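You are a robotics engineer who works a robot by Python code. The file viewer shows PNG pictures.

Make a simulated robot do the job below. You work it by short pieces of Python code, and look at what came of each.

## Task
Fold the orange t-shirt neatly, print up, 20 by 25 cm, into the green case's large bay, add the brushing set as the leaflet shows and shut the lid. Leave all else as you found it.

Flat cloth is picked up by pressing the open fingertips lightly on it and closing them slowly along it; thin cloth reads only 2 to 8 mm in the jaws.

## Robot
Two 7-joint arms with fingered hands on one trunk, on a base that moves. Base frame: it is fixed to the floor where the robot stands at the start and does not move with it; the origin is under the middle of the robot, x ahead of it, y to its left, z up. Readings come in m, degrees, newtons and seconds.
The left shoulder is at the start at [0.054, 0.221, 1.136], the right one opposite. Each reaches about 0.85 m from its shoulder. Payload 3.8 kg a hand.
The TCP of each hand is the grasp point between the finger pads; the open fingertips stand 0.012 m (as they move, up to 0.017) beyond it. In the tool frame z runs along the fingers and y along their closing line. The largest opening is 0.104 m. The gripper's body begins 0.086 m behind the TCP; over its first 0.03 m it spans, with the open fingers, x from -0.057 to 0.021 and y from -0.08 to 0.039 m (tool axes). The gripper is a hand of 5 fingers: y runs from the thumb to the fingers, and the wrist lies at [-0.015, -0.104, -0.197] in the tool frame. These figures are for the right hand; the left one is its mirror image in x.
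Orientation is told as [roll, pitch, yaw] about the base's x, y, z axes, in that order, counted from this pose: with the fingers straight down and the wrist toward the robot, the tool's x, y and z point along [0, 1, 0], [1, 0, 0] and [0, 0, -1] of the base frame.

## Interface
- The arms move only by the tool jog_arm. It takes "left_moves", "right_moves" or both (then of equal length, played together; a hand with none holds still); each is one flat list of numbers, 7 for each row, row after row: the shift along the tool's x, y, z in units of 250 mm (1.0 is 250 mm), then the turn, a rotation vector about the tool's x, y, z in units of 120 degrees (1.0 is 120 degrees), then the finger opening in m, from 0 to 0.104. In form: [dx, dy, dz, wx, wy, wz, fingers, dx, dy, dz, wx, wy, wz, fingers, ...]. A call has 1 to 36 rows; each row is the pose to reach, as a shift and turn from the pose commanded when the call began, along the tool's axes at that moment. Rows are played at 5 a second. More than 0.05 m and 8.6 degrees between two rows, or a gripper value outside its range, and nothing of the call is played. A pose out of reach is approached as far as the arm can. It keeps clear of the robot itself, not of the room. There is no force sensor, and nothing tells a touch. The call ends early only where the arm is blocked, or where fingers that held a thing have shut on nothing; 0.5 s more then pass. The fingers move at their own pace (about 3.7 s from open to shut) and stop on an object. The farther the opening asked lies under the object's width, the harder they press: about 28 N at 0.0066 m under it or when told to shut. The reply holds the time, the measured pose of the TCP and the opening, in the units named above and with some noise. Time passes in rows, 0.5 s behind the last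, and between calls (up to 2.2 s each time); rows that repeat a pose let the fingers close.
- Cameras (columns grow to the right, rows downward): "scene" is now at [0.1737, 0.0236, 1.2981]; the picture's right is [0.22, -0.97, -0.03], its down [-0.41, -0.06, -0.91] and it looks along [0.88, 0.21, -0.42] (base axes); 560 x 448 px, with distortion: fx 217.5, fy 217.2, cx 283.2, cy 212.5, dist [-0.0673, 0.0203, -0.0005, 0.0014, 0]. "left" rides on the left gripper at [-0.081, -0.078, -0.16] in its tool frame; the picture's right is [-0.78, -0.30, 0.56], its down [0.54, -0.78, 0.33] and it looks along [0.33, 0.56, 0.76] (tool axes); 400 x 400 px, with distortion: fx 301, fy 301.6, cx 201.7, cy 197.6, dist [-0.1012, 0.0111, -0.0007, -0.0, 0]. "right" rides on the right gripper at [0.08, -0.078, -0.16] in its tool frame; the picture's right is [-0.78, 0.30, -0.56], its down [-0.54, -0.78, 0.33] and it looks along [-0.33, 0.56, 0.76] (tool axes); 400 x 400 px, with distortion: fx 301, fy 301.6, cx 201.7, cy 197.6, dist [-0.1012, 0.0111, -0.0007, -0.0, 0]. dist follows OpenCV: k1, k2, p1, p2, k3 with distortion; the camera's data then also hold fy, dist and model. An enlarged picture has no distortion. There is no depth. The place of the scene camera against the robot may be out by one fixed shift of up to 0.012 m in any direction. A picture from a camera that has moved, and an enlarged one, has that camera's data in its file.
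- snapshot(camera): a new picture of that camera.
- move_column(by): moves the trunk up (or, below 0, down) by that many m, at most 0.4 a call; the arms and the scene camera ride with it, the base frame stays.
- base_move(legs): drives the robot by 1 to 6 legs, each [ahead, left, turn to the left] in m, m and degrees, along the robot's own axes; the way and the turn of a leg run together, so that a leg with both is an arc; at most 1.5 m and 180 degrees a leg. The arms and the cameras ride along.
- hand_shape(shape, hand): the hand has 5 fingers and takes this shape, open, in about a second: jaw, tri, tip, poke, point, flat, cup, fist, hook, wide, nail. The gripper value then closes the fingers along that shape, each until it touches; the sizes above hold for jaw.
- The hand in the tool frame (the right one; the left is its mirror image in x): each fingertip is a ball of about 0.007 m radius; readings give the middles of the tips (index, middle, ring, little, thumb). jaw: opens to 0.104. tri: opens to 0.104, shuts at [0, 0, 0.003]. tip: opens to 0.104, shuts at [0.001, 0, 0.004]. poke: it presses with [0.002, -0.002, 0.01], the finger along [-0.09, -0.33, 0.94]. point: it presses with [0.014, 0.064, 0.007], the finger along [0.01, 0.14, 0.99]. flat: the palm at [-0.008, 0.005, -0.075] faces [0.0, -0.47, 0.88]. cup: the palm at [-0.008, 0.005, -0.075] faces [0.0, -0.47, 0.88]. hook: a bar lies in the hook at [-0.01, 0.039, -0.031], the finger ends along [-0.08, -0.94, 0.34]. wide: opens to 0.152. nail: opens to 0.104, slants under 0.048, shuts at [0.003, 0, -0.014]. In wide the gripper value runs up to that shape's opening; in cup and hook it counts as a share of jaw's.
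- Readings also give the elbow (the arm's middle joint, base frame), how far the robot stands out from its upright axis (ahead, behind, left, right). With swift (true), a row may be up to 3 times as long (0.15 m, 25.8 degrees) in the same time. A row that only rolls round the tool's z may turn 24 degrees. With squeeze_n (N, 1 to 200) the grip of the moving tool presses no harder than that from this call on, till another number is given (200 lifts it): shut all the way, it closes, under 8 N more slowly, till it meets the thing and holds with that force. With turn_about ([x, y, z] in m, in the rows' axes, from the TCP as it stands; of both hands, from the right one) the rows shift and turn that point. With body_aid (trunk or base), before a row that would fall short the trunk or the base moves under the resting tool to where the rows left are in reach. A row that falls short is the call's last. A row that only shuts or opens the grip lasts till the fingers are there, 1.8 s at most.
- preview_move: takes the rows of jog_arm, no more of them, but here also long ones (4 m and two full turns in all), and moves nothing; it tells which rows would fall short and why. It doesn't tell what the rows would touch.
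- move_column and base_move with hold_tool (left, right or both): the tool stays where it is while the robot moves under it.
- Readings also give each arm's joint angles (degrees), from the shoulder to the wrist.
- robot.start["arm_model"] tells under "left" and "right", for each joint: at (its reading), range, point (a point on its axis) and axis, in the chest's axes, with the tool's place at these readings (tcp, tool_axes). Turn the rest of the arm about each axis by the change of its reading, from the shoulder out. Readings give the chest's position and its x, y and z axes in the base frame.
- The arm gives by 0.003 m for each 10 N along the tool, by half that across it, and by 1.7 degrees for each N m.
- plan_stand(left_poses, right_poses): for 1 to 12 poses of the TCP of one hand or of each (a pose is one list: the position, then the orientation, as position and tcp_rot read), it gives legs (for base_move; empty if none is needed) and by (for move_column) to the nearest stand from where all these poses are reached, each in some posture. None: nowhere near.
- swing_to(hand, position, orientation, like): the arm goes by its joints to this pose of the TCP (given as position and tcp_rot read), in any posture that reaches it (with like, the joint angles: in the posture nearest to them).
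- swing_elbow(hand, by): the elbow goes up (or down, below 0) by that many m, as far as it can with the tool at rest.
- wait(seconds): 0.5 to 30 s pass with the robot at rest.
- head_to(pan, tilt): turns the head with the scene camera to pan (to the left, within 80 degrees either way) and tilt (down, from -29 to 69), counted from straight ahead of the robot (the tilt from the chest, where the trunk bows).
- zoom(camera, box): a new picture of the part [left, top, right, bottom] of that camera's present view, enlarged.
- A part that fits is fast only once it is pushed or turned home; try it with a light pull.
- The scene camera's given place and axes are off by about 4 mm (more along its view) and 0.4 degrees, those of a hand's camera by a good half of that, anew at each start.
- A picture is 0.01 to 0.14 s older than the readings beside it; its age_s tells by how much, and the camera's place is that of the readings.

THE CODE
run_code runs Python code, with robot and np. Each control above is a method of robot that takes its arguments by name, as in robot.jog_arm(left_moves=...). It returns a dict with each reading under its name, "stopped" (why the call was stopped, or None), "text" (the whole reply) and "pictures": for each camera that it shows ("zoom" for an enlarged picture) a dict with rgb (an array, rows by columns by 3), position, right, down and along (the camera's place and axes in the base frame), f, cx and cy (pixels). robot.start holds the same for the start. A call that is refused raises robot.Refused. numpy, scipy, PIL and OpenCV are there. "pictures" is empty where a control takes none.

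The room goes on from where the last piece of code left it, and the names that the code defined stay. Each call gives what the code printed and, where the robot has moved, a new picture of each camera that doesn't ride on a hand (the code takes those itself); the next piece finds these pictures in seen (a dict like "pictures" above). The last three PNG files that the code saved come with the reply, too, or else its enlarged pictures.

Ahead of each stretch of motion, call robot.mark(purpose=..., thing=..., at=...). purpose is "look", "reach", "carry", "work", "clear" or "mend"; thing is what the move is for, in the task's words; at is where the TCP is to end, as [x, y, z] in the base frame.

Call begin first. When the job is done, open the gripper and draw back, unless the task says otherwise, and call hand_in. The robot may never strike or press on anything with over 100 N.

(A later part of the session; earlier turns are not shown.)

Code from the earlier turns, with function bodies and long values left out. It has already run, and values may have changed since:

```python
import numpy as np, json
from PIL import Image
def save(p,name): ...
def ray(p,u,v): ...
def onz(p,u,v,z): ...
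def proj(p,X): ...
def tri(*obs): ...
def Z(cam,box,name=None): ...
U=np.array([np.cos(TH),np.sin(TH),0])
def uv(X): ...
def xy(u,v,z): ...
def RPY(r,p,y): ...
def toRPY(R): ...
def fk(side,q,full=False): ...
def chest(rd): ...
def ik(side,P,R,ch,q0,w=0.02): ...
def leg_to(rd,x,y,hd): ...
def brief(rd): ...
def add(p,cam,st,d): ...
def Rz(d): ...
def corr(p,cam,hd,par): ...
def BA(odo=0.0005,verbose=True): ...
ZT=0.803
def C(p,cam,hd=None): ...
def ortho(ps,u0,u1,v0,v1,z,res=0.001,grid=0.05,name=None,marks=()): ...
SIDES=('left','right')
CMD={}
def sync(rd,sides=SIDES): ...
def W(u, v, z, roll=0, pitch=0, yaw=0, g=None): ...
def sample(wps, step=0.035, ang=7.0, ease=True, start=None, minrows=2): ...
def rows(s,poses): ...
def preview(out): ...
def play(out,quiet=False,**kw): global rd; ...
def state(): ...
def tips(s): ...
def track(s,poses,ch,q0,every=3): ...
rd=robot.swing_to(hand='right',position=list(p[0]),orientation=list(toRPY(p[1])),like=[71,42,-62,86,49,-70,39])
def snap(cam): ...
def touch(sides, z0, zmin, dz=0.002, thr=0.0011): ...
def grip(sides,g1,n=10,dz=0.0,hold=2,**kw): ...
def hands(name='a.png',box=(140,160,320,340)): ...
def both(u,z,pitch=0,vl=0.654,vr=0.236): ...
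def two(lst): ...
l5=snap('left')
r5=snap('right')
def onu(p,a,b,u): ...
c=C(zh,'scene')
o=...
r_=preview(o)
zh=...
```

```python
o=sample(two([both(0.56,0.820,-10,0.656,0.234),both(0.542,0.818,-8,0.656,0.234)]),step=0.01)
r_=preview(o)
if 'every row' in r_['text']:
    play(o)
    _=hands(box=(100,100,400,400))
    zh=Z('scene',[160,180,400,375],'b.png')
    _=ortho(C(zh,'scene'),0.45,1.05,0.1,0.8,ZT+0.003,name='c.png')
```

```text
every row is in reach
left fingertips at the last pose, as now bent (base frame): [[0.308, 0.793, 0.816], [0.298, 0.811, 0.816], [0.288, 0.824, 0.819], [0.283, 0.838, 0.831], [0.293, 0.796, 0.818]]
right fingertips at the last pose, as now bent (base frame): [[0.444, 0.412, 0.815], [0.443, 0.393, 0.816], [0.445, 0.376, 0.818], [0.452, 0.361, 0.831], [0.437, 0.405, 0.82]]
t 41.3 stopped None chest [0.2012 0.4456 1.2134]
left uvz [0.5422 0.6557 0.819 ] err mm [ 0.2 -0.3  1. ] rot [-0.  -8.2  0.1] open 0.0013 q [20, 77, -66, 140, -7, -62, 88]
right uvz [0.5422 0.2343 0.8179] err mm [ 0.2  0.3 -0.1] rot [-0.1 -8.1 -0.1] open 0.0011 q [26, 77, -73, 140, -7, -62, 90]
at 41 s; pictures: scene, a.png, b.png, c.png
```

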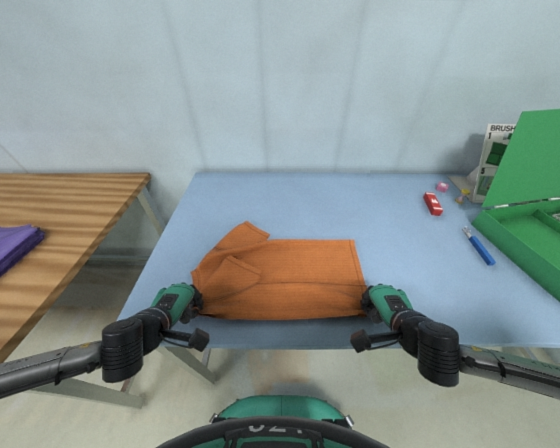

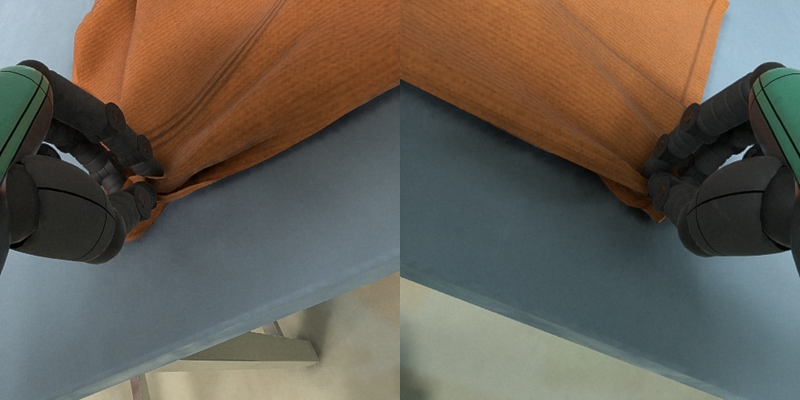

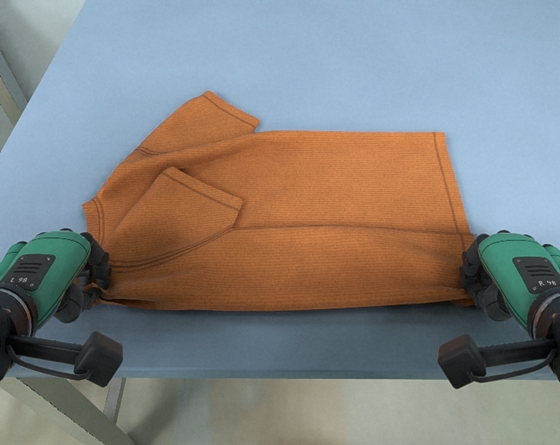

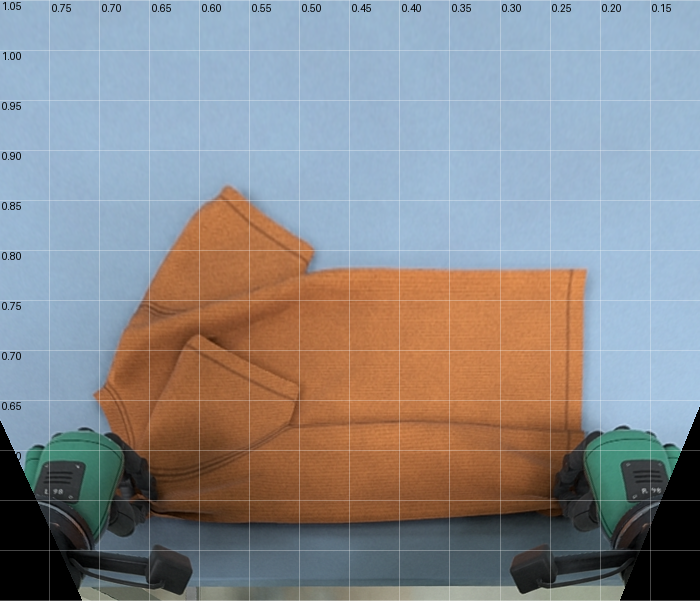

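```python
robot.mark(purpose='clear',thing='orange t-shirt',at=list(xy(0.60,0.656,0.89)))
out={}
for s,v in (('left',0.656),('right',0.234)):
    out[s]=[W(0.541,v,0.819+0.001*i,pitch=-8,g=0.005*(i+1)) for i in range(7)]
    out[s]+=[W(0.541,v,0.827,pitch=-8,g=0.036)]
st={s:out[s][-1] for s in SIDES}
o2=sample(two([both(0.545,0.86,-7,0.656,0.234),both(0.60,0.90,-2,0.656,0.234)]),step=0.015,start=st)
play({s:out[s]+o2[s] for s in SIDES})
def look(u0=0.45,u1=0.95,v0=0.15,v1=0.78,box=(160,190,400,380),z=0.003,marks=(),res=0.0008):
    global zh
    zh=Z('scene',list(box),'b.png')
    return ortho(C(zh,'scene'),u0,u1,v0,v1,ZT+z,name='c.png',marks=marks,res=res)
_=hands(box=(0,0,400,400)); _=look()
```

```text
t 43.9 stopped None chest [0.2014 0.4457 1.2134]
left uvz [0.5436 0.6557 0.8472] err mm [-56.4  -0.3 -52.8] rot [ 0.  -7.6 -0. ] open 0.0353 q [22, 80, -64, 144, -1, -63, 86]
right uvz [0.5456 0.2342 0.8486] err mm [-54.4   0.2 -51.4] rot [-0.1 -7.5 -0.2] open 0.0348 q [29, 80, -70, 144, 0, -63, 87]
at 44 s; pictures: scene, a.png, b.png, c.png
```

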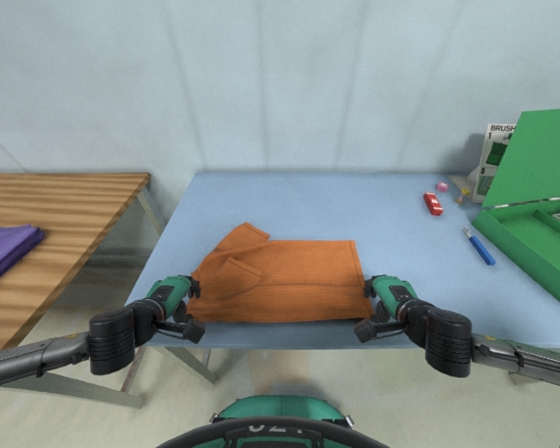

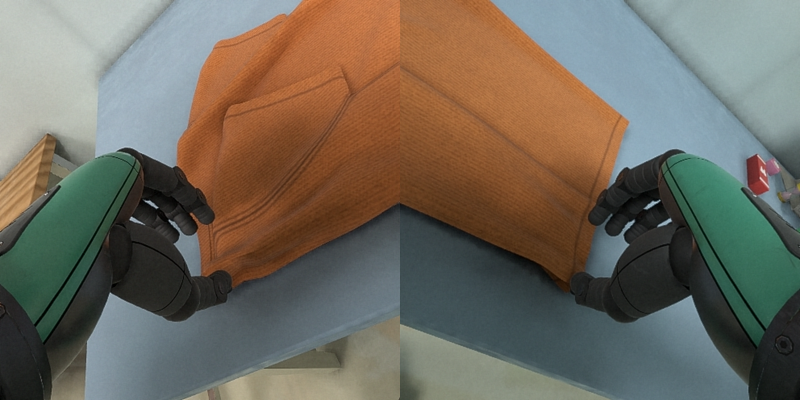

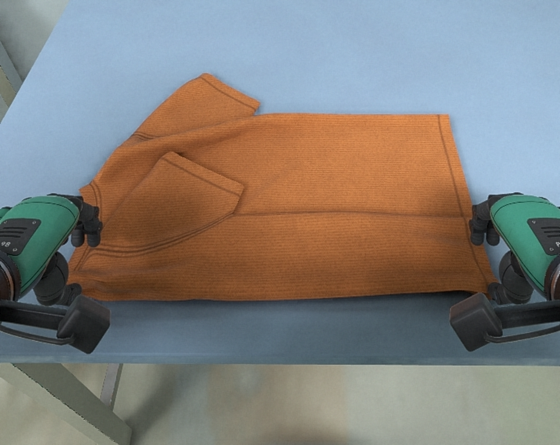

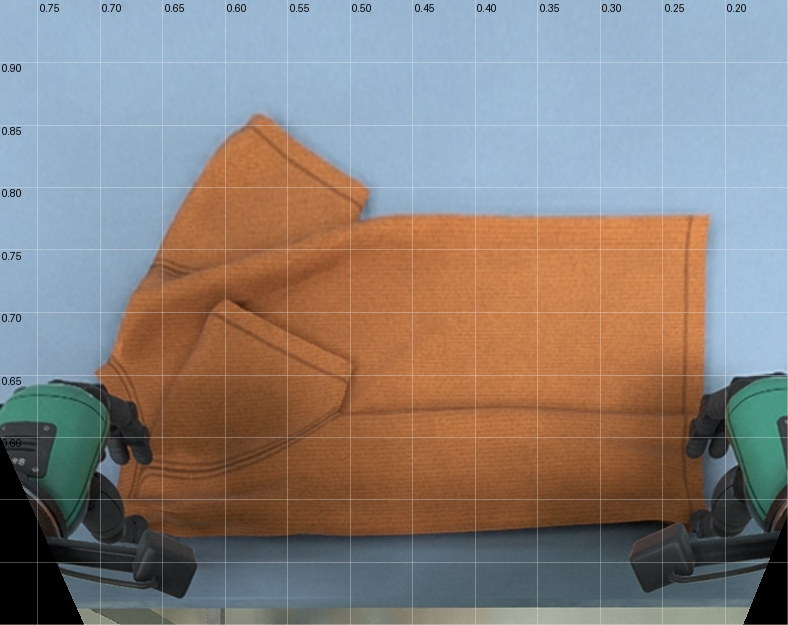

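```python
print(rd['text'][:600]); print([k for k in rd.keys()])
sync(rd)
for s in SIDES: CMD[s][2]=0.036
o=sample({'left':[W(0.58,0.62,0.87,g=0.04),W(0.61,0.50,0.865,g=0.041),W(0.6125,0.465,0.84,pitch=0.5,g=0.041)],'right':[W(0.58,0.236,0.86,g=0.04),W(0.605,0.238,0.855,g=0.041),W(0.6125,0.238,0.84,pitch=0.5,g=0.041)]},step=0.025)
o_=sample({'left':[W(0.6125,0.465,0.816,pitch=0.5),W(0.585,0.465,0.816,pitch=0.5,g=0.096)],'right':[W(0.6125,0.238,0.816,pitch=0.5),W(0.585,0.238,0.816,pitch=0.5,g=0.096)]},start={s:o[s][-1] for s in SIDES})
r_=preview({s:o[s]+o_[s] for s in SIDES})
```

```text
t: 43.9
left_position: [0.2963, 0.7985, 0.8472]
left_tcp_rot: [0.0, -7.6, 19.3]
left_opening: 0.0353
left_shape: jaw
left_fingertips: [[-0.006, 0.0246, 0.0033], [0.0113, 0.0248, 0.0039], [0.0267, 0.0251, -0.0002], [0.0426, 0.0274, -0.0121], [0.0004, -0.0264, 0.0032]]
left_joint angles: [22.3, 79.7, -63.7, 143.9, -1.0, -63.1, 85.9]
left_elbow: [-0.052, 0.9869, 1.14]
left hand out of reach, approached as far as the arm can: row 11 (row 11: joint 4 at its end (1 is at the shoulder); short by 0.01 m and 0.0 degrees)
right_position: [0.4375, 0.4014, 0.8486]
right_tcp_rot: [-0.1, -7.5, 19.1]
right_o
['stopped', 'text', 't', 'left_position', 'left_tcp_rot', 'left_opening', 'left_shape', 'left_fingertips', 'left_joint angles', 'left_elbow', 'left hand out of reach, approached as far as the arm can', 'right_position', 'right_tcp_rot', 'right_opening', 'right_shape', 'right_fingertips', 'right_joint angles', 'right_elbow', 'right hand out of reach, approached as far as the arm can', "left joints allow a turn about the tool's z of", "right joints allow a turn about the tool's z of", 'trunk travel left (down, up)', 'robot x, y, heading', 'stands out', 'chest position', 'chest axes', 'head pan, tilt',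 'pictures']
every row is in reach
left fingertips at the last pose, as now bent (base frame): [[0.424, 0.635, 0.812], [0.418, 0.651, 0.812], [0.413, 0.666, 0.816], [0.41, 0.682, 0.828], [0.374, 0.624, 0.814]]
right fingertips at the last pose, as now bent (base frame): [[0.495, 0.432, 0.812], [0.5, 0.416, 0.812], [0.507, 0.4, 0.816], [0.514, 0.387, 0.828], [0.449, 0.41, 0.813]]
at 44 s; pictures: scene
```

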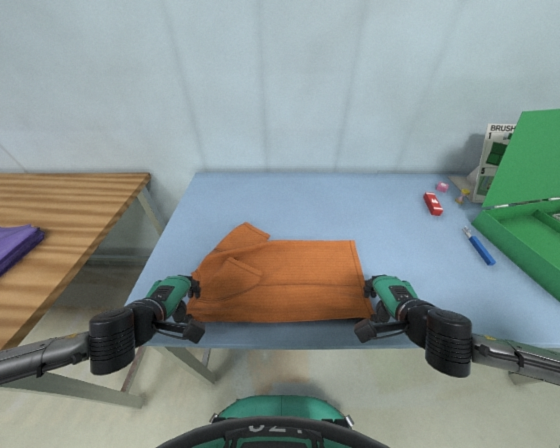

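```python
STD={'stopped','text','t','trunk travel left (down, up)','robot x, y, heading','stands out','chest position','chest axes','head pan, tilt','pictures'}|{s+'_'+k for s in SIDES for k in ('position','tcp_rot','opening','shape','fingertips','joint angles','elbow')}
def play(out,quiet=False,**kw):
    global rd,OK
    OK=True
    n=len(next(iter(out.values()))); k=int(np.ceil(n/36)); b=np.linspace(0,n,k+1).round().astype(int)
    for i0,i1 in zip(b[:-1],b[1:]):
        rd=robot.jog_arm(**{s+'_moves':rows(s,o[i0:i1]) for s,o in out.items()},**kw)
        for s,o in out.items(): CMD[s]=list(o[i1-1])
        extra={k:rd[k] for k in rd if k not in STD}
        if extra: print('EXTRA',extra)
        if rd['stopped'] or any('out of reach' in k for k in extra):
            print('STOPPED',rd['stopped']); sync(rd,out.keys()); OK=False; break
    if not quiet: state()
    return rd
robot.mark(purpose='mend',thing='orange t-shirt (slide the first flap back to its line)',at=list(xy(0.6125,0.465,0.816)))
play(o)
l5=snap('left'); r5=snap('right')
Image.fromarray(np.hstack([l5['rgb'],r5['rgb']])).save('a.png'); _=look(marks=[(0.585,0.465),(0.64,0.459),(0.585,0.238),(0.64,0.244)])
```

```text
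EXTRA {"left joints allow a turn about the tool's z of": [240.0, -40.0], "right joints allow a turn about the tool's z of": [110.0, -230.0]}
t 46.6 stopped None chest [0.2012 0.4453 1.2146]
left uvz [0.6127 0.4648 0.8394] err mm [ 0.2 -0.2 -0.6] rot [0.  0.4 0.1] open 0.0401 q [41, 30, -70, 118, 10, -89, 72]
right uvz [0.6119 0.2377 0.8398] err mm [-0.6 -0.3 -0.2] rot [0.  0.7 0. ] open 0.0395 q [41, 70, -68, 130, 23, -64, 71]
at 47 s; pictures: scene, a.png, b.png, c.png
```

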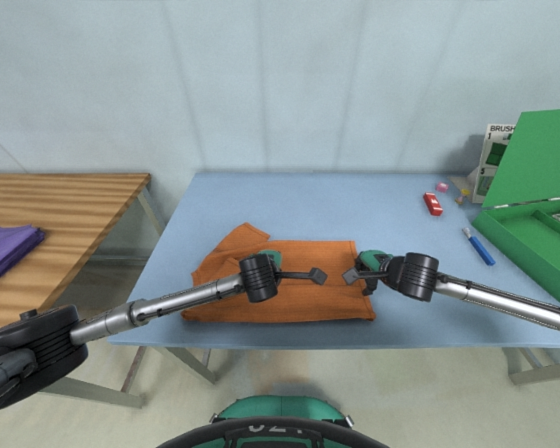

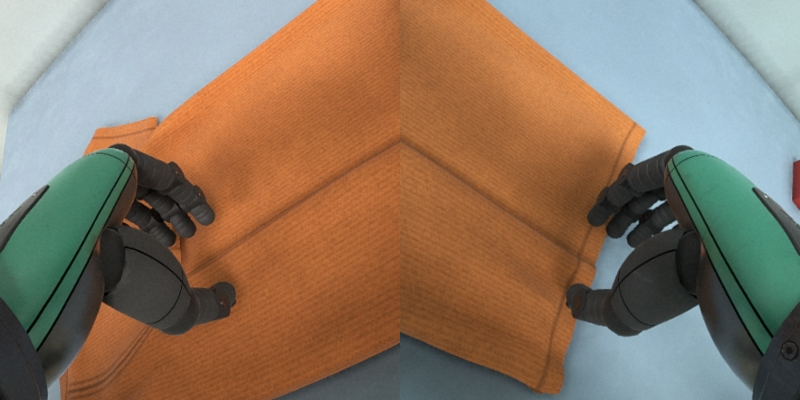

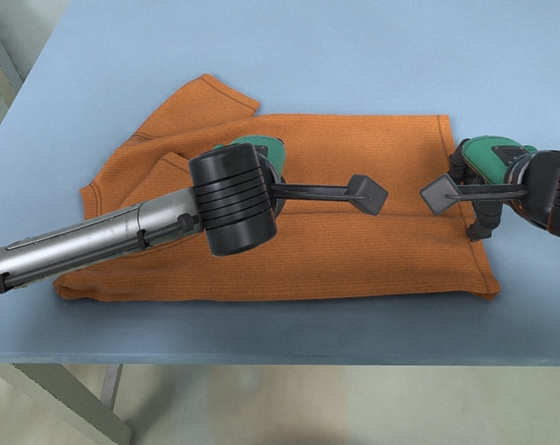

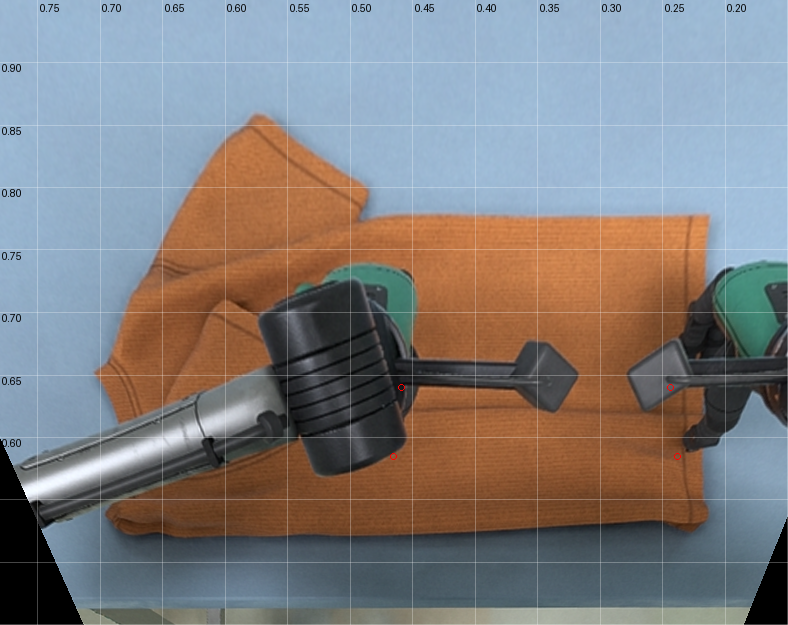

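```python
STD|={"left joints allow a turn about the tool's z of","right joints allow a turn about the tool's z of"}
touch(SIDES,0.817,0.809)
for s in SIDES: print(s,tips(s))
out={}
for s in SIDES:
    P,R,g=CMD[s]; n=11
    out[s]=[[P-U*0.0275*(i+1)/n,R,g+0.055*(i+1)/n] for i in range(n)]
play(out)
for s in SIDES: print(s,tips(s))
l5=snap('left'); r5=snap('right')
Image.fromarray(np.hstack([l5['rgb'],r5['rgb']])).save('a.png'); _=look()
```

```text
left cmd 0.8170 lag 1.1 tipz [0.8132 0.8142 0.8161] open 0.0405 [-0.1  1.   0. ]
right cmd 0.8170 lag 0.1 tipz [0.8128 0.8133 0.8141] open 0.0395 [0.  0.6 0. ]
left cmd 0.8170 lag 0.9 tipz [0.813  0.814  0.8152] open 0.0414 [-0.1  1.   0. ]
right cmd 0.8150 lag 0.6 tipz [0.8113 0.8118 0.8126] open 0.0407 [0.  0.7 0. ]
left cmd 0.8170 lag 1.0 tipz [0.8131 0.8141 0.8153] open 0.0409 [-0.1  1.   0. ]
right cmd 0.8130 lag 1.4 tipz [0.8101 0.8106 0.8127] open 0.0428 [0.  0.6 0. ]
left [[0.6402 0.4579 0.8131]
 [0.6396 0.4752 0.8141]
 [0.64   0.4908 0.8172]
 [0.6416 0.5079 0.8301]
 [0.5842 0.4639 0.8153]]
right [[0.6402 0.2431 0.8101]
 [0.6401 0.2266 0.8106]
 [0.6405 0.2094 0.8142]
 [0.642  0.194  0.8261]
 [0.5834 0.2376 0.8127]]
t 51.7 stopped None chest [0.2014 0.4457 1.214 ]
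left uvz [0.5847 0.465  0.8174] err mm [-0.3 -0.   0.4] rot [-0.1  0.9  0.1] open 0.0948 q [38, 32, -73, 120, 6, -89, 76]
right uvz [0.5846 0.2384 0.8131] err mm [-0.4  0.4  0.1] rot [-0.   0.5 -0. ] open 0.0942 q [35, 70, -69, 131, 16, -62, 76]
left [[0.6396 0.4597 0.8121]
 [0.6413 0.4753 0.8129]
 [0.6397 0.4924 0.815 ]
 [0.6397 0.5078 0.8352]
 [0.5276 0.4651 0.8168]]
right [[0.6409 0.2443 0.8081]
 [0.6431 0.2276 0.81  ]
 [0.64   0.2109 0.8111]
 [0.6384 0.1949 0.8308]
 [0.5272 0.2384 0.8128]]
at 53 s; pictures: scene, a.png, b.png, c.png
```

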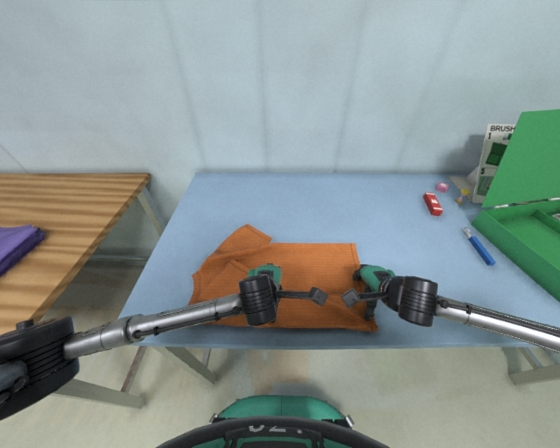

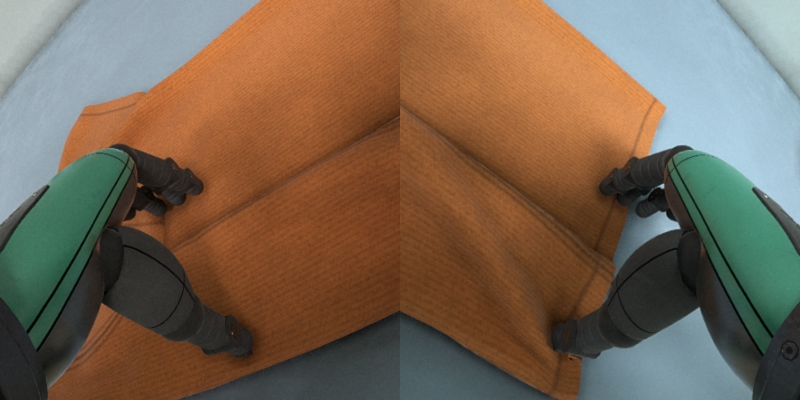

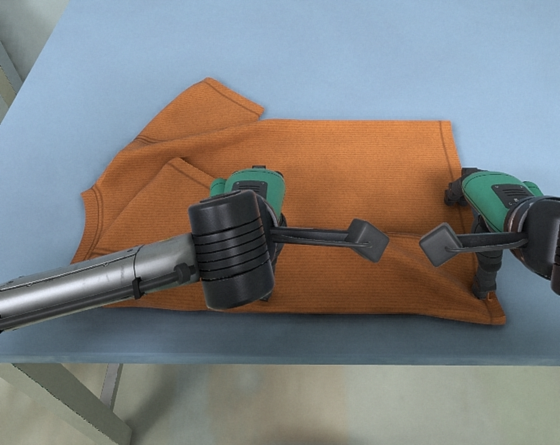

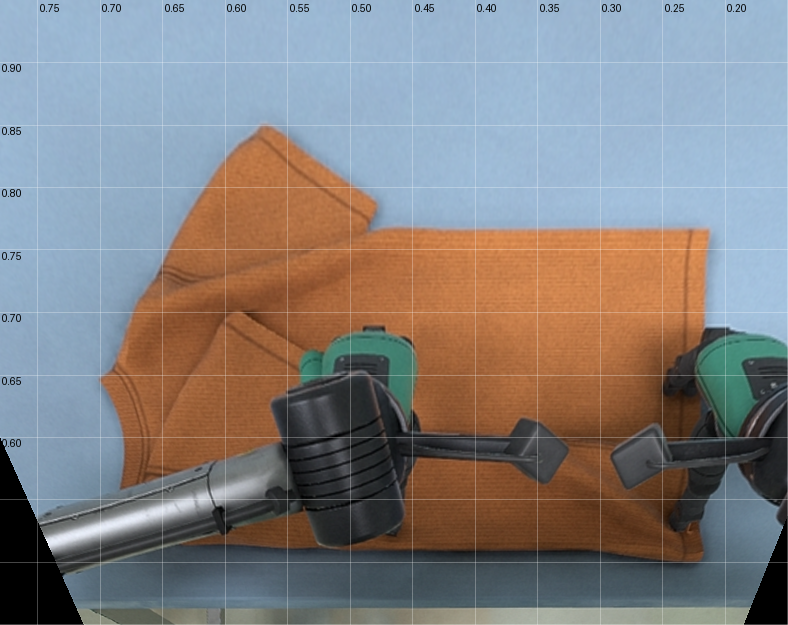

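```python
a=Z('right',[0,200,200,400]); b=Z('left',[0,200,200,400]); c=Z('left',[200,200,400,400])
Image.fromarray(np.hstack([b['rgb'],c['rgb'],a['rgb']])).save('a.png')
d=Z('scene',[320,280,390,340],'b.png')
_=ortho([C(l5,'left')],0.45,0.85,0.15,0.75,ZT+0.005,res=0.001,name='t1.png');_=ortho([C(r5,'right')],0.45,0.85,0.15,0.75,ZT+0.005,res=0.001,name='t2.png')
Image.fromarray(np.vstack([np.array(Image.open('t1.png')),np.array(Image.open('t2.png'))])).save('c.png')
import os; os.remove('t1.png'); os.remove('t2.png')
```

```text
at 53 s; pictures: a.png, b.png, c.png
```

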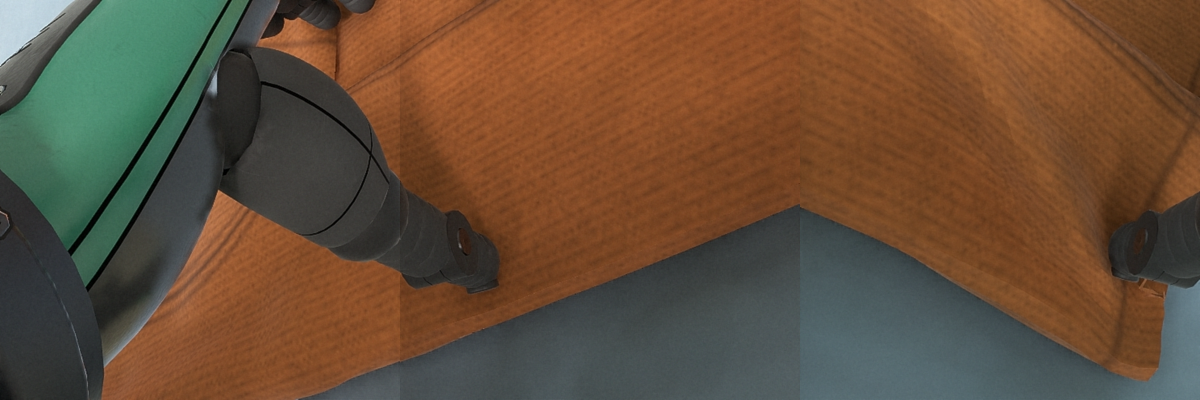

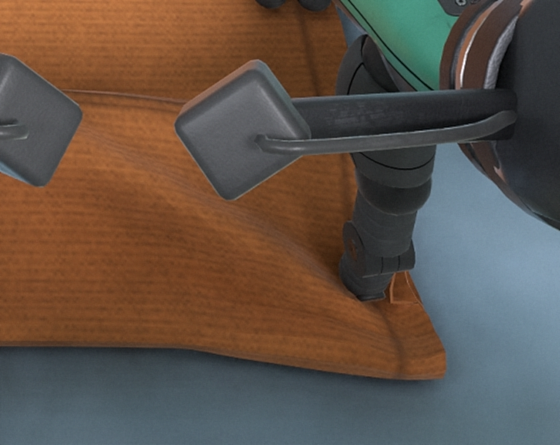

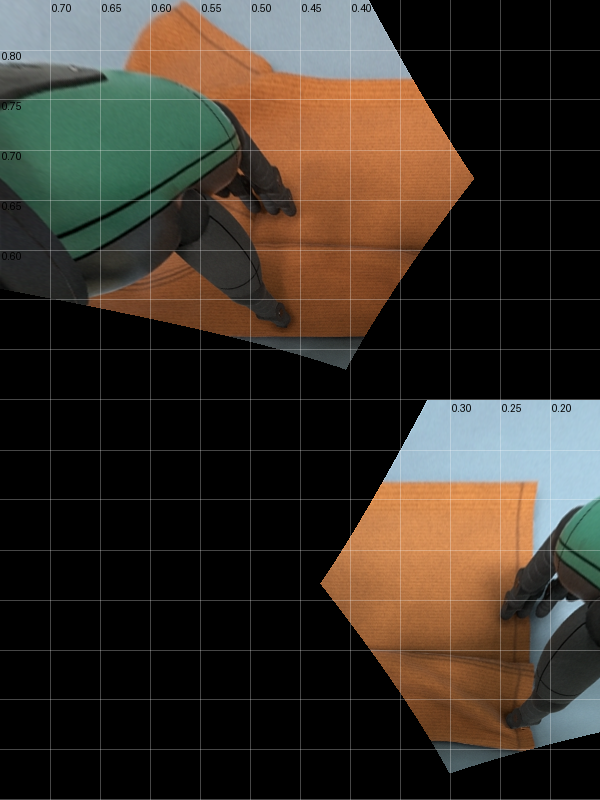

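```python
out={'left':[W(0.585,0.465,0.826,pitch=0.7,g=0.096),W(0.587,0.465,0.838,pitch=1,g=0.092)],'right':[W(0.585,0.238,0.823,pitch=0.7,g=0.096),W(0.586,0.239,0.836,pitch=1,g=0.092)]}
n=10
for i in range(n):
    t=(i+1)/n
    out['left'].append(W(0.587+0.016*t,0.465,0.838-0.006*t,pitch=1+t,g=0.092-0.057*t))
    out['right'].append(W(0.586+0.005*t,0.239+0.006*t,0.836-0.006*t,pitch=1+t,g=0.092-0.057*t))
play(out)
for s in SIDES: print(s,np.array(rd[s+'_fingertips']))
_=hands(box=(100,150,350,400))
touch(SIDES,0.816,0.807,thr=0.0022)
for s in SIDES: print(s,np.array(rd[s+'_fingertips']),tips(s))
_=hands('b.png',box=(100,150,350,400))
```

```text
t 56.0 stopped None chest [0.2016 0.4452 1.2141]
left uvz [0.6035 0.4647 0.8323] err mm [ 0.5 -0.3  0.3] rot [-0.1  1.9  0. ] open 0.034 q [40, 31, -70, 118, 10, -90, 73]
right uvz [0.5907 0.245  0.8301] err mm [-0.3  0.   0.1] rot [-0.   2.2  0.1] open 0.0357 q [38, 69, -68, 132, 22, -65, 72]
left [[-0.0067  0.0207  0.0034]
 [ 0.0104  0.0232  0.004 ]
 [ 0.0272  0.0252  0.0007]
 [ 0.0429  0.0271 -0.0119]
 [-0.0012 -0.0217  0.0017]]
right [[ 0.0064  0.0229  0.0023]
 [-0.0108  0.0249  0.0038]
 [-0.0276  0.0247  0.0011]
 [-0.0431  0.0266 -0.0123]
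 [ 0.0006 -0.0205  0.0021]]
left cmd 0.8160 lag 1.8 tipz [0.8128 0.8127 0.8159] open 0.035 [-0.1  1.9  0. ]
right cmd 0.8160 lag 0.3 tipz [0.8112 0.8115 0.8142] open 0.0344 [-0.   2.2  0.1]
left cmd 0.8140 lag 3.5 tipz [0.8124 0.8124 0.8148] open 0.0355 [-0.1  1.9  0. ]
right cmd 0.8140 lag 1.0 tipz [0.8099 0.8103 0.8129] open 0.0344 [0.  2.1 0.1]
left cmd 0.8140 lag 3.3 tipz [0.8122 0.8122 0.8146] open 0.0359 [-0.1  1.9  0. ]
right cmd 0.8120 lag 2.5 tipz [0.8094 0.8097 0.8124] open 0.0346 [-0.1  2.   0.1]
left [[-0.0061  0.024   0.0043]
 [ 0.0109  0.0244  0.0043]
 [ 0.0272  0.0252  0.0007]
 [ 0.0429  0.0271 -0.0119]
 [-0.0002 -0.0263  0.0036]] [[0.6275 0.4587 0.8122]
 [0.6279 0.4757 0.8122]
 [0.6288 0.492  0.8157]
 [0.6311 0.5077 0.8282]
 [0.5772 0.4646 0.8146]]
right [[ 0.0055  0.0248  0.0042]
 [-0.0111  0.0241  0.004 ]
 [-0.0276  0.0247  0.0011]
 [-0.0431  0.0266 -0.0123]
 [ 0.0001 -0.0245  0.003 ]] [[0.6155 0.2508 0.8094]
 [0.6148 0.2342 0.8097]
 [0.6156 0.2177 0.8126]
 [0.618  0.2023 0.8259]
 [0.5663 0.2453 0.8124]]
at 58 s; pictures: scene, a.png, b.png
```

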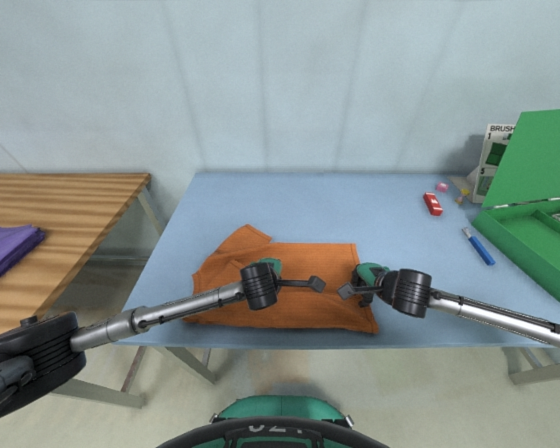

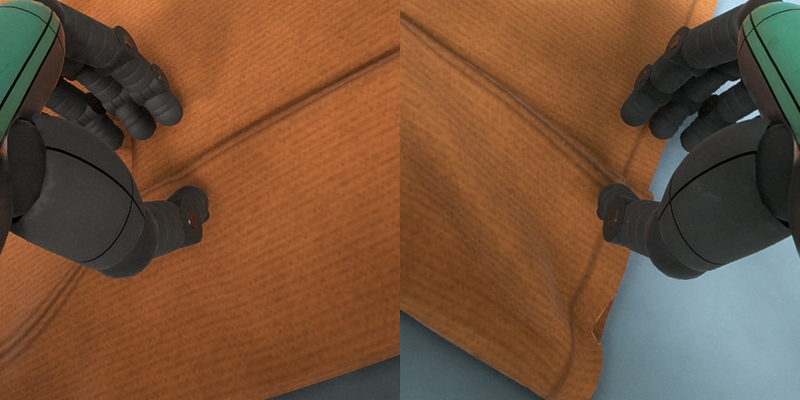

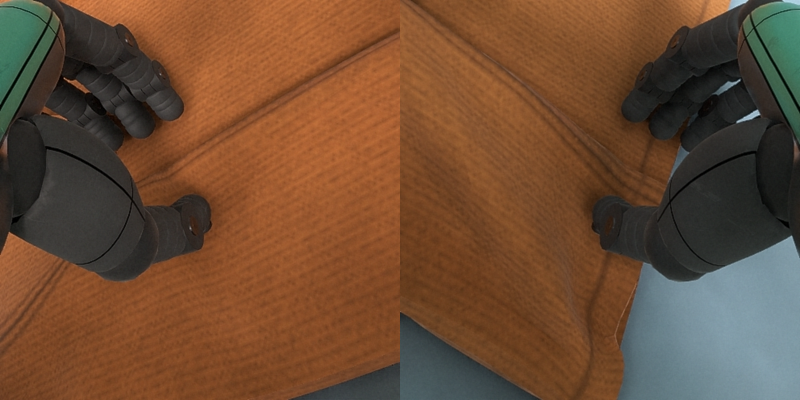

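```python
out={}
for s,dg in (('left',0.040),('right',0.022)):
    P,R,g=CMD[s]; n=8; p=uv(P)
    out[s]=[W(p[0]-dg/2*(i+1)/n,p[1],p[2],pitch=2-0.7*(i+1)/n,g=g+dg*(i+1)/n) for i in range(n)]
play(out)
for s in SIDES: print(s,tips(s))
def handortho(name='c.png',u0=0.45,u1=0.85,v0=0.15,v1=0.75,z=0.005):
    global l5,r5
    l5=snap('left'); r5=snap('right')
    Image.fromarray(np.hstack([l5['rgb'],r5['rgb']])).save('a.png')
    ims=[]
    for p,c in ((l5,'left'),(r5,'right')):
        ortho([C(p,c)],u0,u1,v0,v1,ZT+z,res=0.001,name='/tmp/t.png'); ims.append(np.array(Image.open('/tmp/t.png')))
    Image.fromarray(np.vstack(ims)).save(name)
handortho('b.png')
zh=Z('scene',[160,190,400,380]); _=ortho(C(zh,'scene'),0.45,0.95,0.15,0.78,ZT+0.003,name='c.png',res=0.0008)
```

```text
t 60.1 stopped None chest [0.2009 0.4454 1.214 ]
left uvz [0.5834 0.4645 0.8172] err mm [ 0.4 -0.5  3.2] rot [-0.2  1.1 -0. ] open 0.0695 q [38, 32, -73, 120, 6, -89, 76]
right uvz [0.5805 0.2455 0.8143] err mm [0.5 0.5 2.3] rot [-0.   1.2  0.1] open 0.056 q [35, 69, -69, 132, 16, -64, 75]
left [[0.6234 0.4582 0.8116]
 [0.6284 0.4755 0.8126]
 [0.6252 0.4907 0.8165]
 [0.6236 0.5063 0.8288]
 [0.5479 0.4637 0.8135]]
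right [[0.6164 0.2517 0.8093]
 [0.6167 0.2344 0.8091]
 [0.6144 0.2182 0.8124]
 [0.6164 0.2036 0.8256]
 [0.5475 0.2451 0.8121]]
at 62 s; pictures: scene, t.png, b.png, c.png
```

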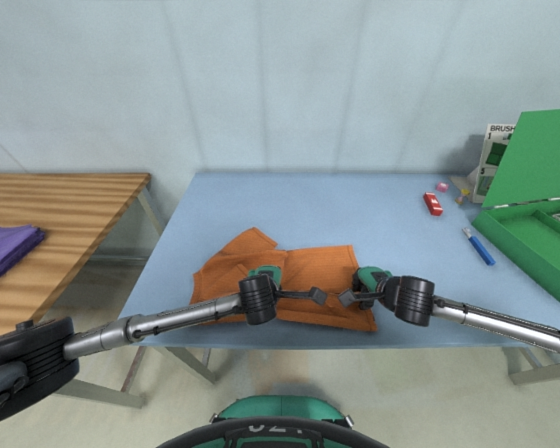

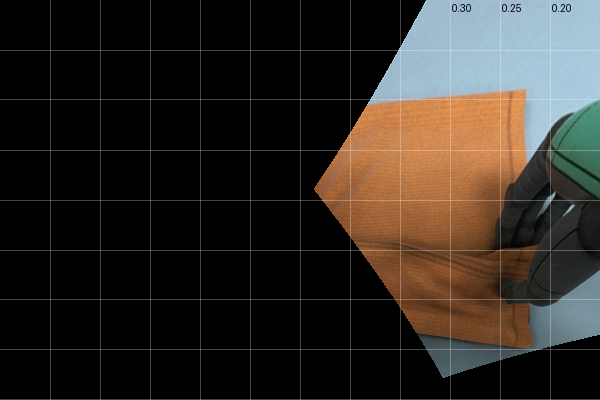

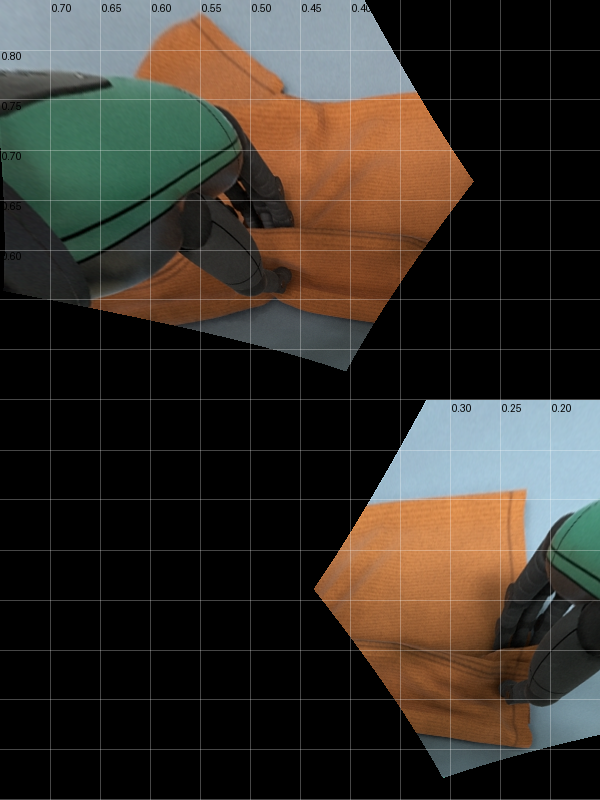

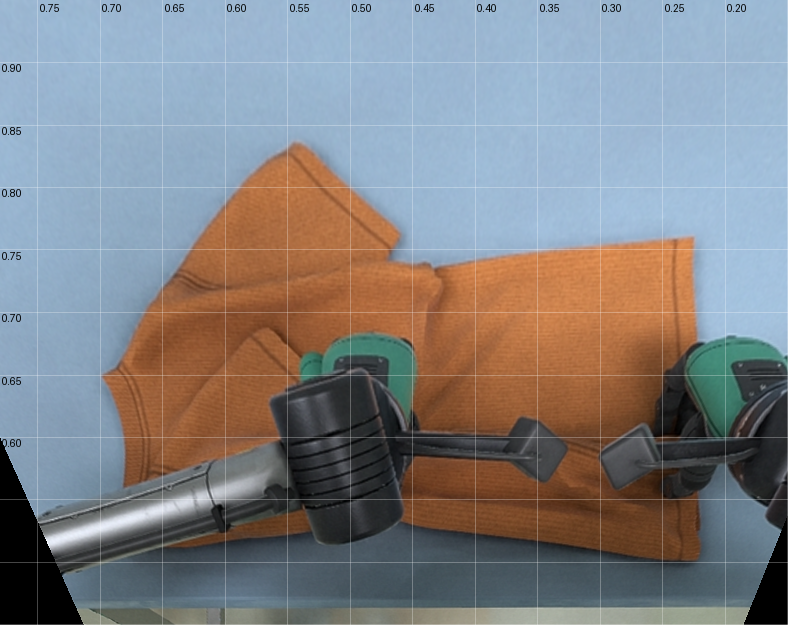

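```python
o=sample({'left':[W(0.585,0.465,0.85,pitch=1),W(0.61,0.55,0.90,g=0.06),W(0.63,0.68,0.91,g=0.04)],'right':[W(0.582,0.245,0.845,pitch=1),W(0.605,0.235,0.88,g=0.05),W(0.63,0.22,0.91,g=0.04)]},step=0.025)
play(o)
l5=snap('left'); r5=snap('right'); Image.fromarray(np.hstack([l5['rgb'],r5['rgb']])).save('a.png'); _=look()
```

```text
t 64.9 stopped None chest [0.2017 0.4455 1.214 ]
left uvz [0.6306 0.6804 0.9097] err mm [ 0.6  0.4 -0.3] rot [-0.3  0.1 -0.2] open 0.0405 q [35, 74, -48, 133, 37, -66, 61]
right uvz [0.6304 0.2198 0.9092] err mm [ 0.4 -0.2 -0.8] rot [0.1 0.1 0.2] open 0.0395 q [47, 75, -62, 133, 37, -66, 64]
at 65 s; pictures: scene, a.png, b.png, c.png
```

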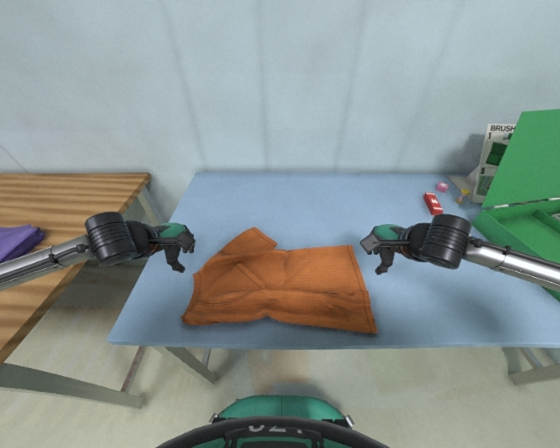

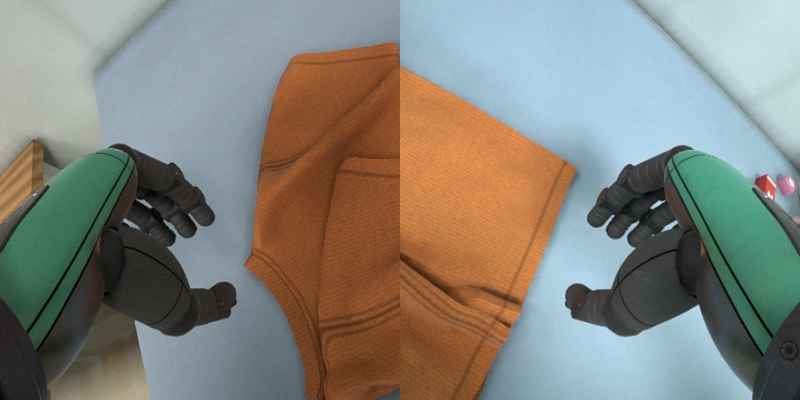

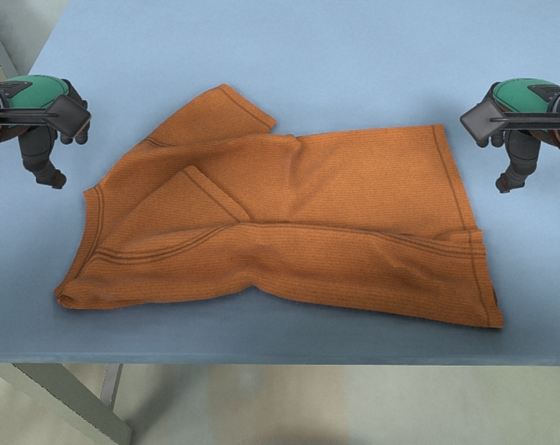

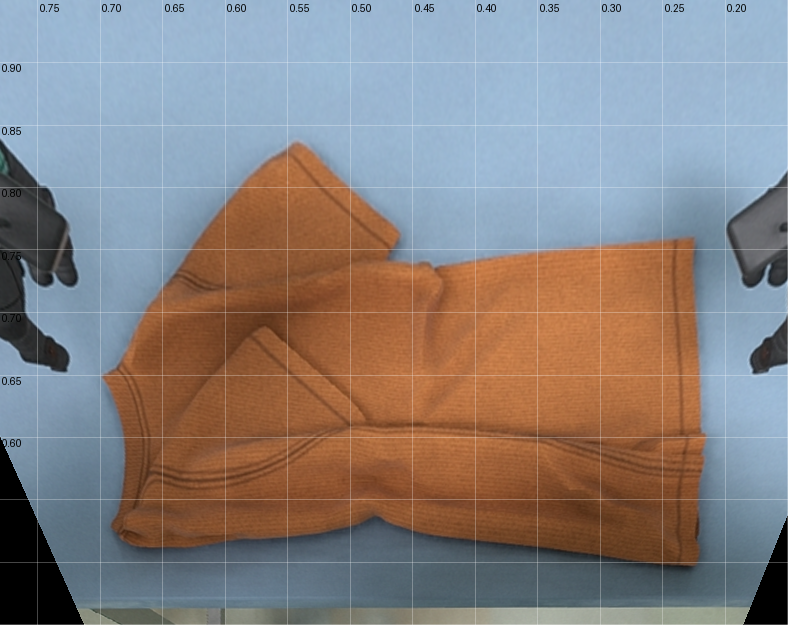

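```python
a=Z('right',[10,240,150,380]); b=Z('left',[240,130,400,290]); c=Z('left',[240,240,400,400])
Image.fromarray(np.hstack([b['rgb'],c['rgb'],a['rgb']])).save('a.png')
d=Z('scene',[315,270,390,340],'b.png'); d=Z('scene',[175,245,295,335],'c.png')
```

```text
at 65 s; pictures: a.png, b.png, c.png
```

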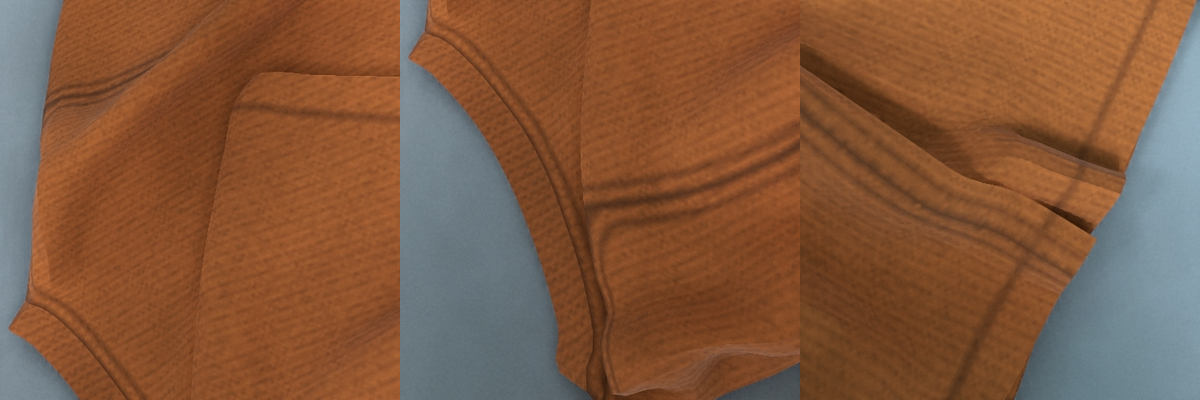

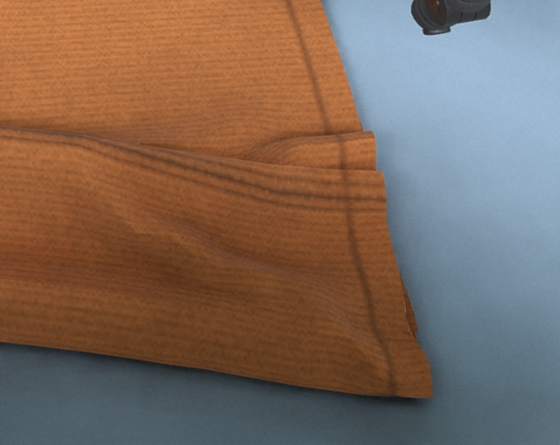

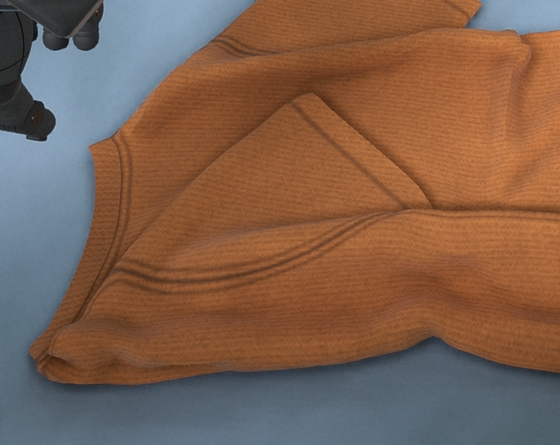

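```python
_=ortho([C(l5,'left')],0.6,0.9,0.42,0.72,ZT+0.003,res=0.0006,name='a.png',marks=[(0.822,0.541),(0.822,0.558),(0.775,0.547)])
_=ortho([C(r5,'right')],0.6,0.9,0.15,0.45,ZT+0.003,res=0.0006,name='b.png',marks=[(0.751,0.26),(0.751,0.243),(0.709,0.254)])
ch=chest(rd); ch3=(ch[0]-0.08*U,ch[1])
def pair(u,z,phi,pitch,vl=0.585,vr=0.25,d=0.085,g=None):
    a=np.radians(phi); return W(u+d*np.cos(a),vl,z+d*np.sin(a),pitch=pitch,g=g),W(u,vr,z,pitch=pitch,g=g)
st={'left':W(0.80,0.547,0.815,g=0),'right':W(0.73,0.254,0.815,g=0)}
o=sample(two([pair(0.70,0.87,50,0,0.565),pair(0.57,1.0,85,-5),pair(0.56,1.13,90,-15),pair(0.70,1.02,80,-20),pair(0.88,0.86,80,-30),pair(0.84,0.826,178,-30)]),start=st)
for s in SIDES: track(s,o[s],ch3,rd[s+'_joint angles'],4)
```

```text
left 0 [0.797 0.549 0.827] [ 61.  16. -61.  57.  30. -56.  42.] 0.0 0.0
left 4 [0.749 0.567 0.944] [ 63.  30. -57.  86.  35. -75.  45.] 0.0 0.0
left 8 [0.629 0.582 1.028] [ 60.  46. -51. 121.  40. -92.  56.] 0.0 0.0
left 12 [0.567 0.585 1.146] [  70.   47.  -41.  133.   50. -107.   60.] 0.0 0.0
left 16 [0.586 0.585 1.197] [  76.   45.  -41.  131.   48. -106.   58.] 0.0 0.0
left 20 [0.72  0.585 1.1  ] [ 67.  42. -52. 111.  30. -80.  53.] 0.0 0.0
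left 24 [0.848 0.585 1.009] [ 66.  29. -58.  79.  17. -54.  52.] 0.0 0.0
left 28 [0.887 0.585 0.918] [ 61.  21. -59.  59.   2. -36.  60.] 0.0 0.0
left 32 [0.772 0.585 0.836] [ 41.  32. -58.  85. -16. -44.  74.] 0.0 0.0
left 33 [0.755 0.585 0.829] [ 38.  34. -58.  88. -18. -45.  76.] 0.0 0.0
right 0 [0.728 0.254 0.82 ] [ 56.  41. -68.  84.  35. -56.  49.] 0.0 0.0
right 4 [0.696 0.25  0.875] [ 57.  49. -66.  98.  37. -63.  52.] 0.0 0.0
right 8 [0.607 0.249 0.945] [ 56.  64. -62. 125.  38. -72.  62.] 0.0 0.0
right 12 [0.564 0.25  1.061] [ 64.  71. -53. 140.  49. -82.  64.] 0.0 0.0
right 16 [0.583 0.25  1.113] [ 94.  74. -76. 140.  51. -77.  68.] 0.0 0.0
right 20 [0.705 0.25  1.016] [ 83.  61. -85. 116.  30. -60.  71.] 0.0 0.0
right 24 [0.833 0.25  0.913] [ 74.  40. -87.  78.  13. -39.  77.] 0.0 0.0
right 28 [0.879 0.25  0.849] [ 67.  27. -83.  52.  -4. -26.  88.] 0.0 0.0
right 32 [0.847 0.25  0.826] [ 62.  31. -81.  61. -11. -30.  92.] 0.0 0.0
right 33 [0.84  0.25  0.826] [ 61.  33. -81.  64. -11. -31.  92.] 0.0 0.0
at 65 s; pictures: a.png, b.png
```

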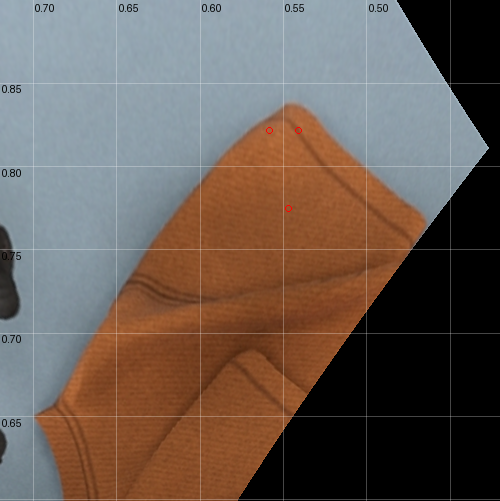

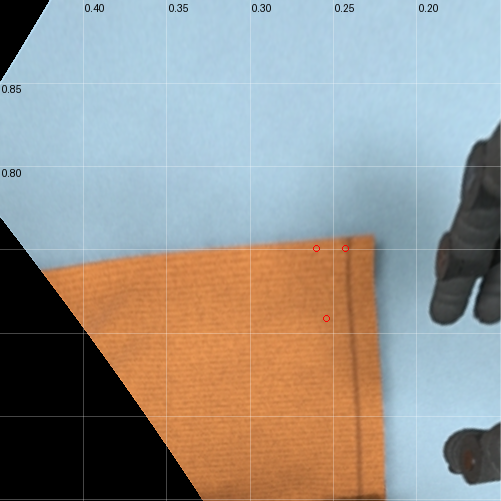

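```python
def base_to(u,v,hd,**kw):
    global rd
    B=xy(u,v,0); b0=rd['robot x, y, heading']
    rd=robot.base_move(legs=[leg_to(rd,B[0],B[1],hd)],**kw); b1=rd['robot x, y, heading']
    extra={k:rd[k] for k in rd if k not in STD}
    if extra: print('EXTRA',extra)
    sync(rd); print('base',uv([b1[0],b1[1],0])[:2],b1[2],'stopped',rd['stopped'])
robot.mark(purpose='mend',thing='orange t-shirt (take the far edge to shake out the rucks)',at=list(xy(0.795,0.552,0.816)))
base_to(0.12,0.435,19.3)
o=sample({'left':[W(0.72,0.60,0.885,yaw=-6,g=0.035),W(0.795,0.552,0.835,yaw=-10,g=0.035)],'right':[W(0.66,0.238,0.88,g=0.03),W(0.727,0.25,0.835,g=0.03)]},step=0.035)
play(o)
touch(SIDES,0.817,0.808,thr=0.0012,dz=0.0015)
_=hands(box=(100,120,380,400))
```

```text
base [0.1219 0.4419] 19.3 stopped None
t 69.3 stopped None chest [0.1144 0.4376 1.2136]
left uvz [0.7941 0.5511 0.8357] err mm [-0.9 -0.9  0.7] rot [  0.1   0.  -10.1] open 0.0361 q [60, 18, -58, 57, 38, -53, 25]
right uvz [0.7266 0.2499 0.8357] err mm [-0.4 -0.1  0.7] rot [0.2 0.1 0.2] open 0.0306 q [56, 40, -65, 84, 36, -58, 47]
left cmd 0.8170 lag 0.7 tipz [0.8139 0.8135 0.815 ] open 0.0361 [  0.1  -0.1 -10. ]
right cmd 0.8170 lag 0.7 tipz [0.8143 0.8141 0.8145] open 0.0306 [0.2 0.1 0.2]
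left cmd 0.8155 lag 1.5 tipz [0.8133 0.8128 0.8142] open 0.0363 [  0.1  -0.2 -10. ]
right cmd 0.8155 lag 1.3 tipz [0.8134 0.8133 0.8136] open 0.0306 [0.2 0.  0.2]
at 72 s; pictures: scene, a.png
```

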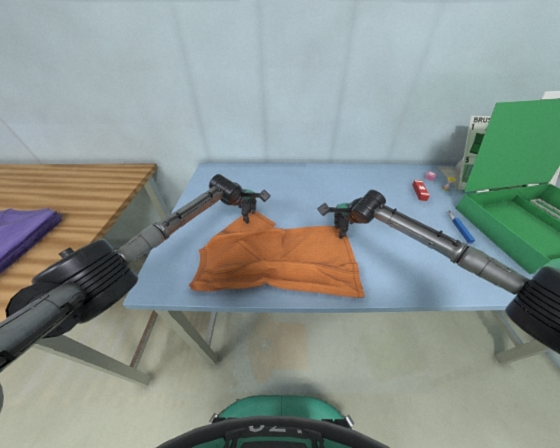

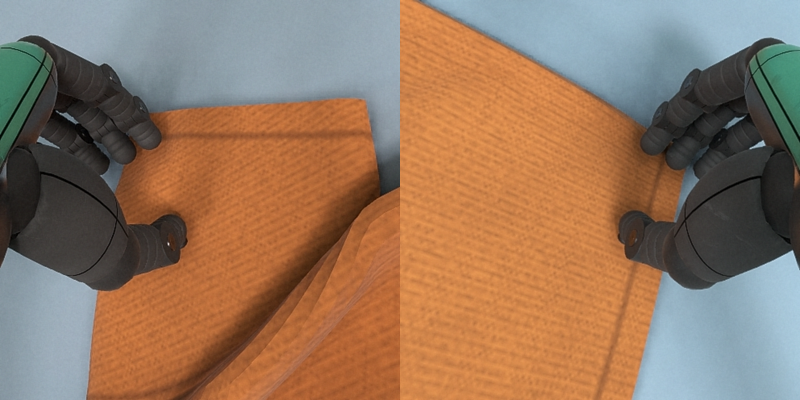

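```python
grip(SIDES,0.0,n=9)
a,b=hands('a.png',box=(140,170,300,330))
if min(rd['left_opening'],rd['right_opening'])>0.0008:
    o=sample({'left':[W(0.79,0.556,0.85,yaw=-8),W(0.755,0.566,0.925,yaw=-4)],'right':[W(0.724,0.25,0.835),W(0.70,0.25,0.865)]},step=0.015)
    play(o); _=hands('b.png',box=(100,120,380,400)); zh=Z('scene',[170,160,390,330],'c.png')
```

```text
t 74.7 stopped None chest [0.114  0.4376 1.2136]
left uvz [0.7948 0.5525 0.8171] err mm [-0.2  0.5  1.6] rot [  0.1  -0.2 -10. ] open 0.0013 q [60, 17, -58, 54, 37, -50, 25]
right uvz [0.7267 0.2497 0.8168] err mm [-0.3 -0.3  1.3] rot [0.2 0.  0.2] open 0.0 q [55, 39, -65, 82, 34, -56, 47]
at 75 s; pictures: scene, a.png
```

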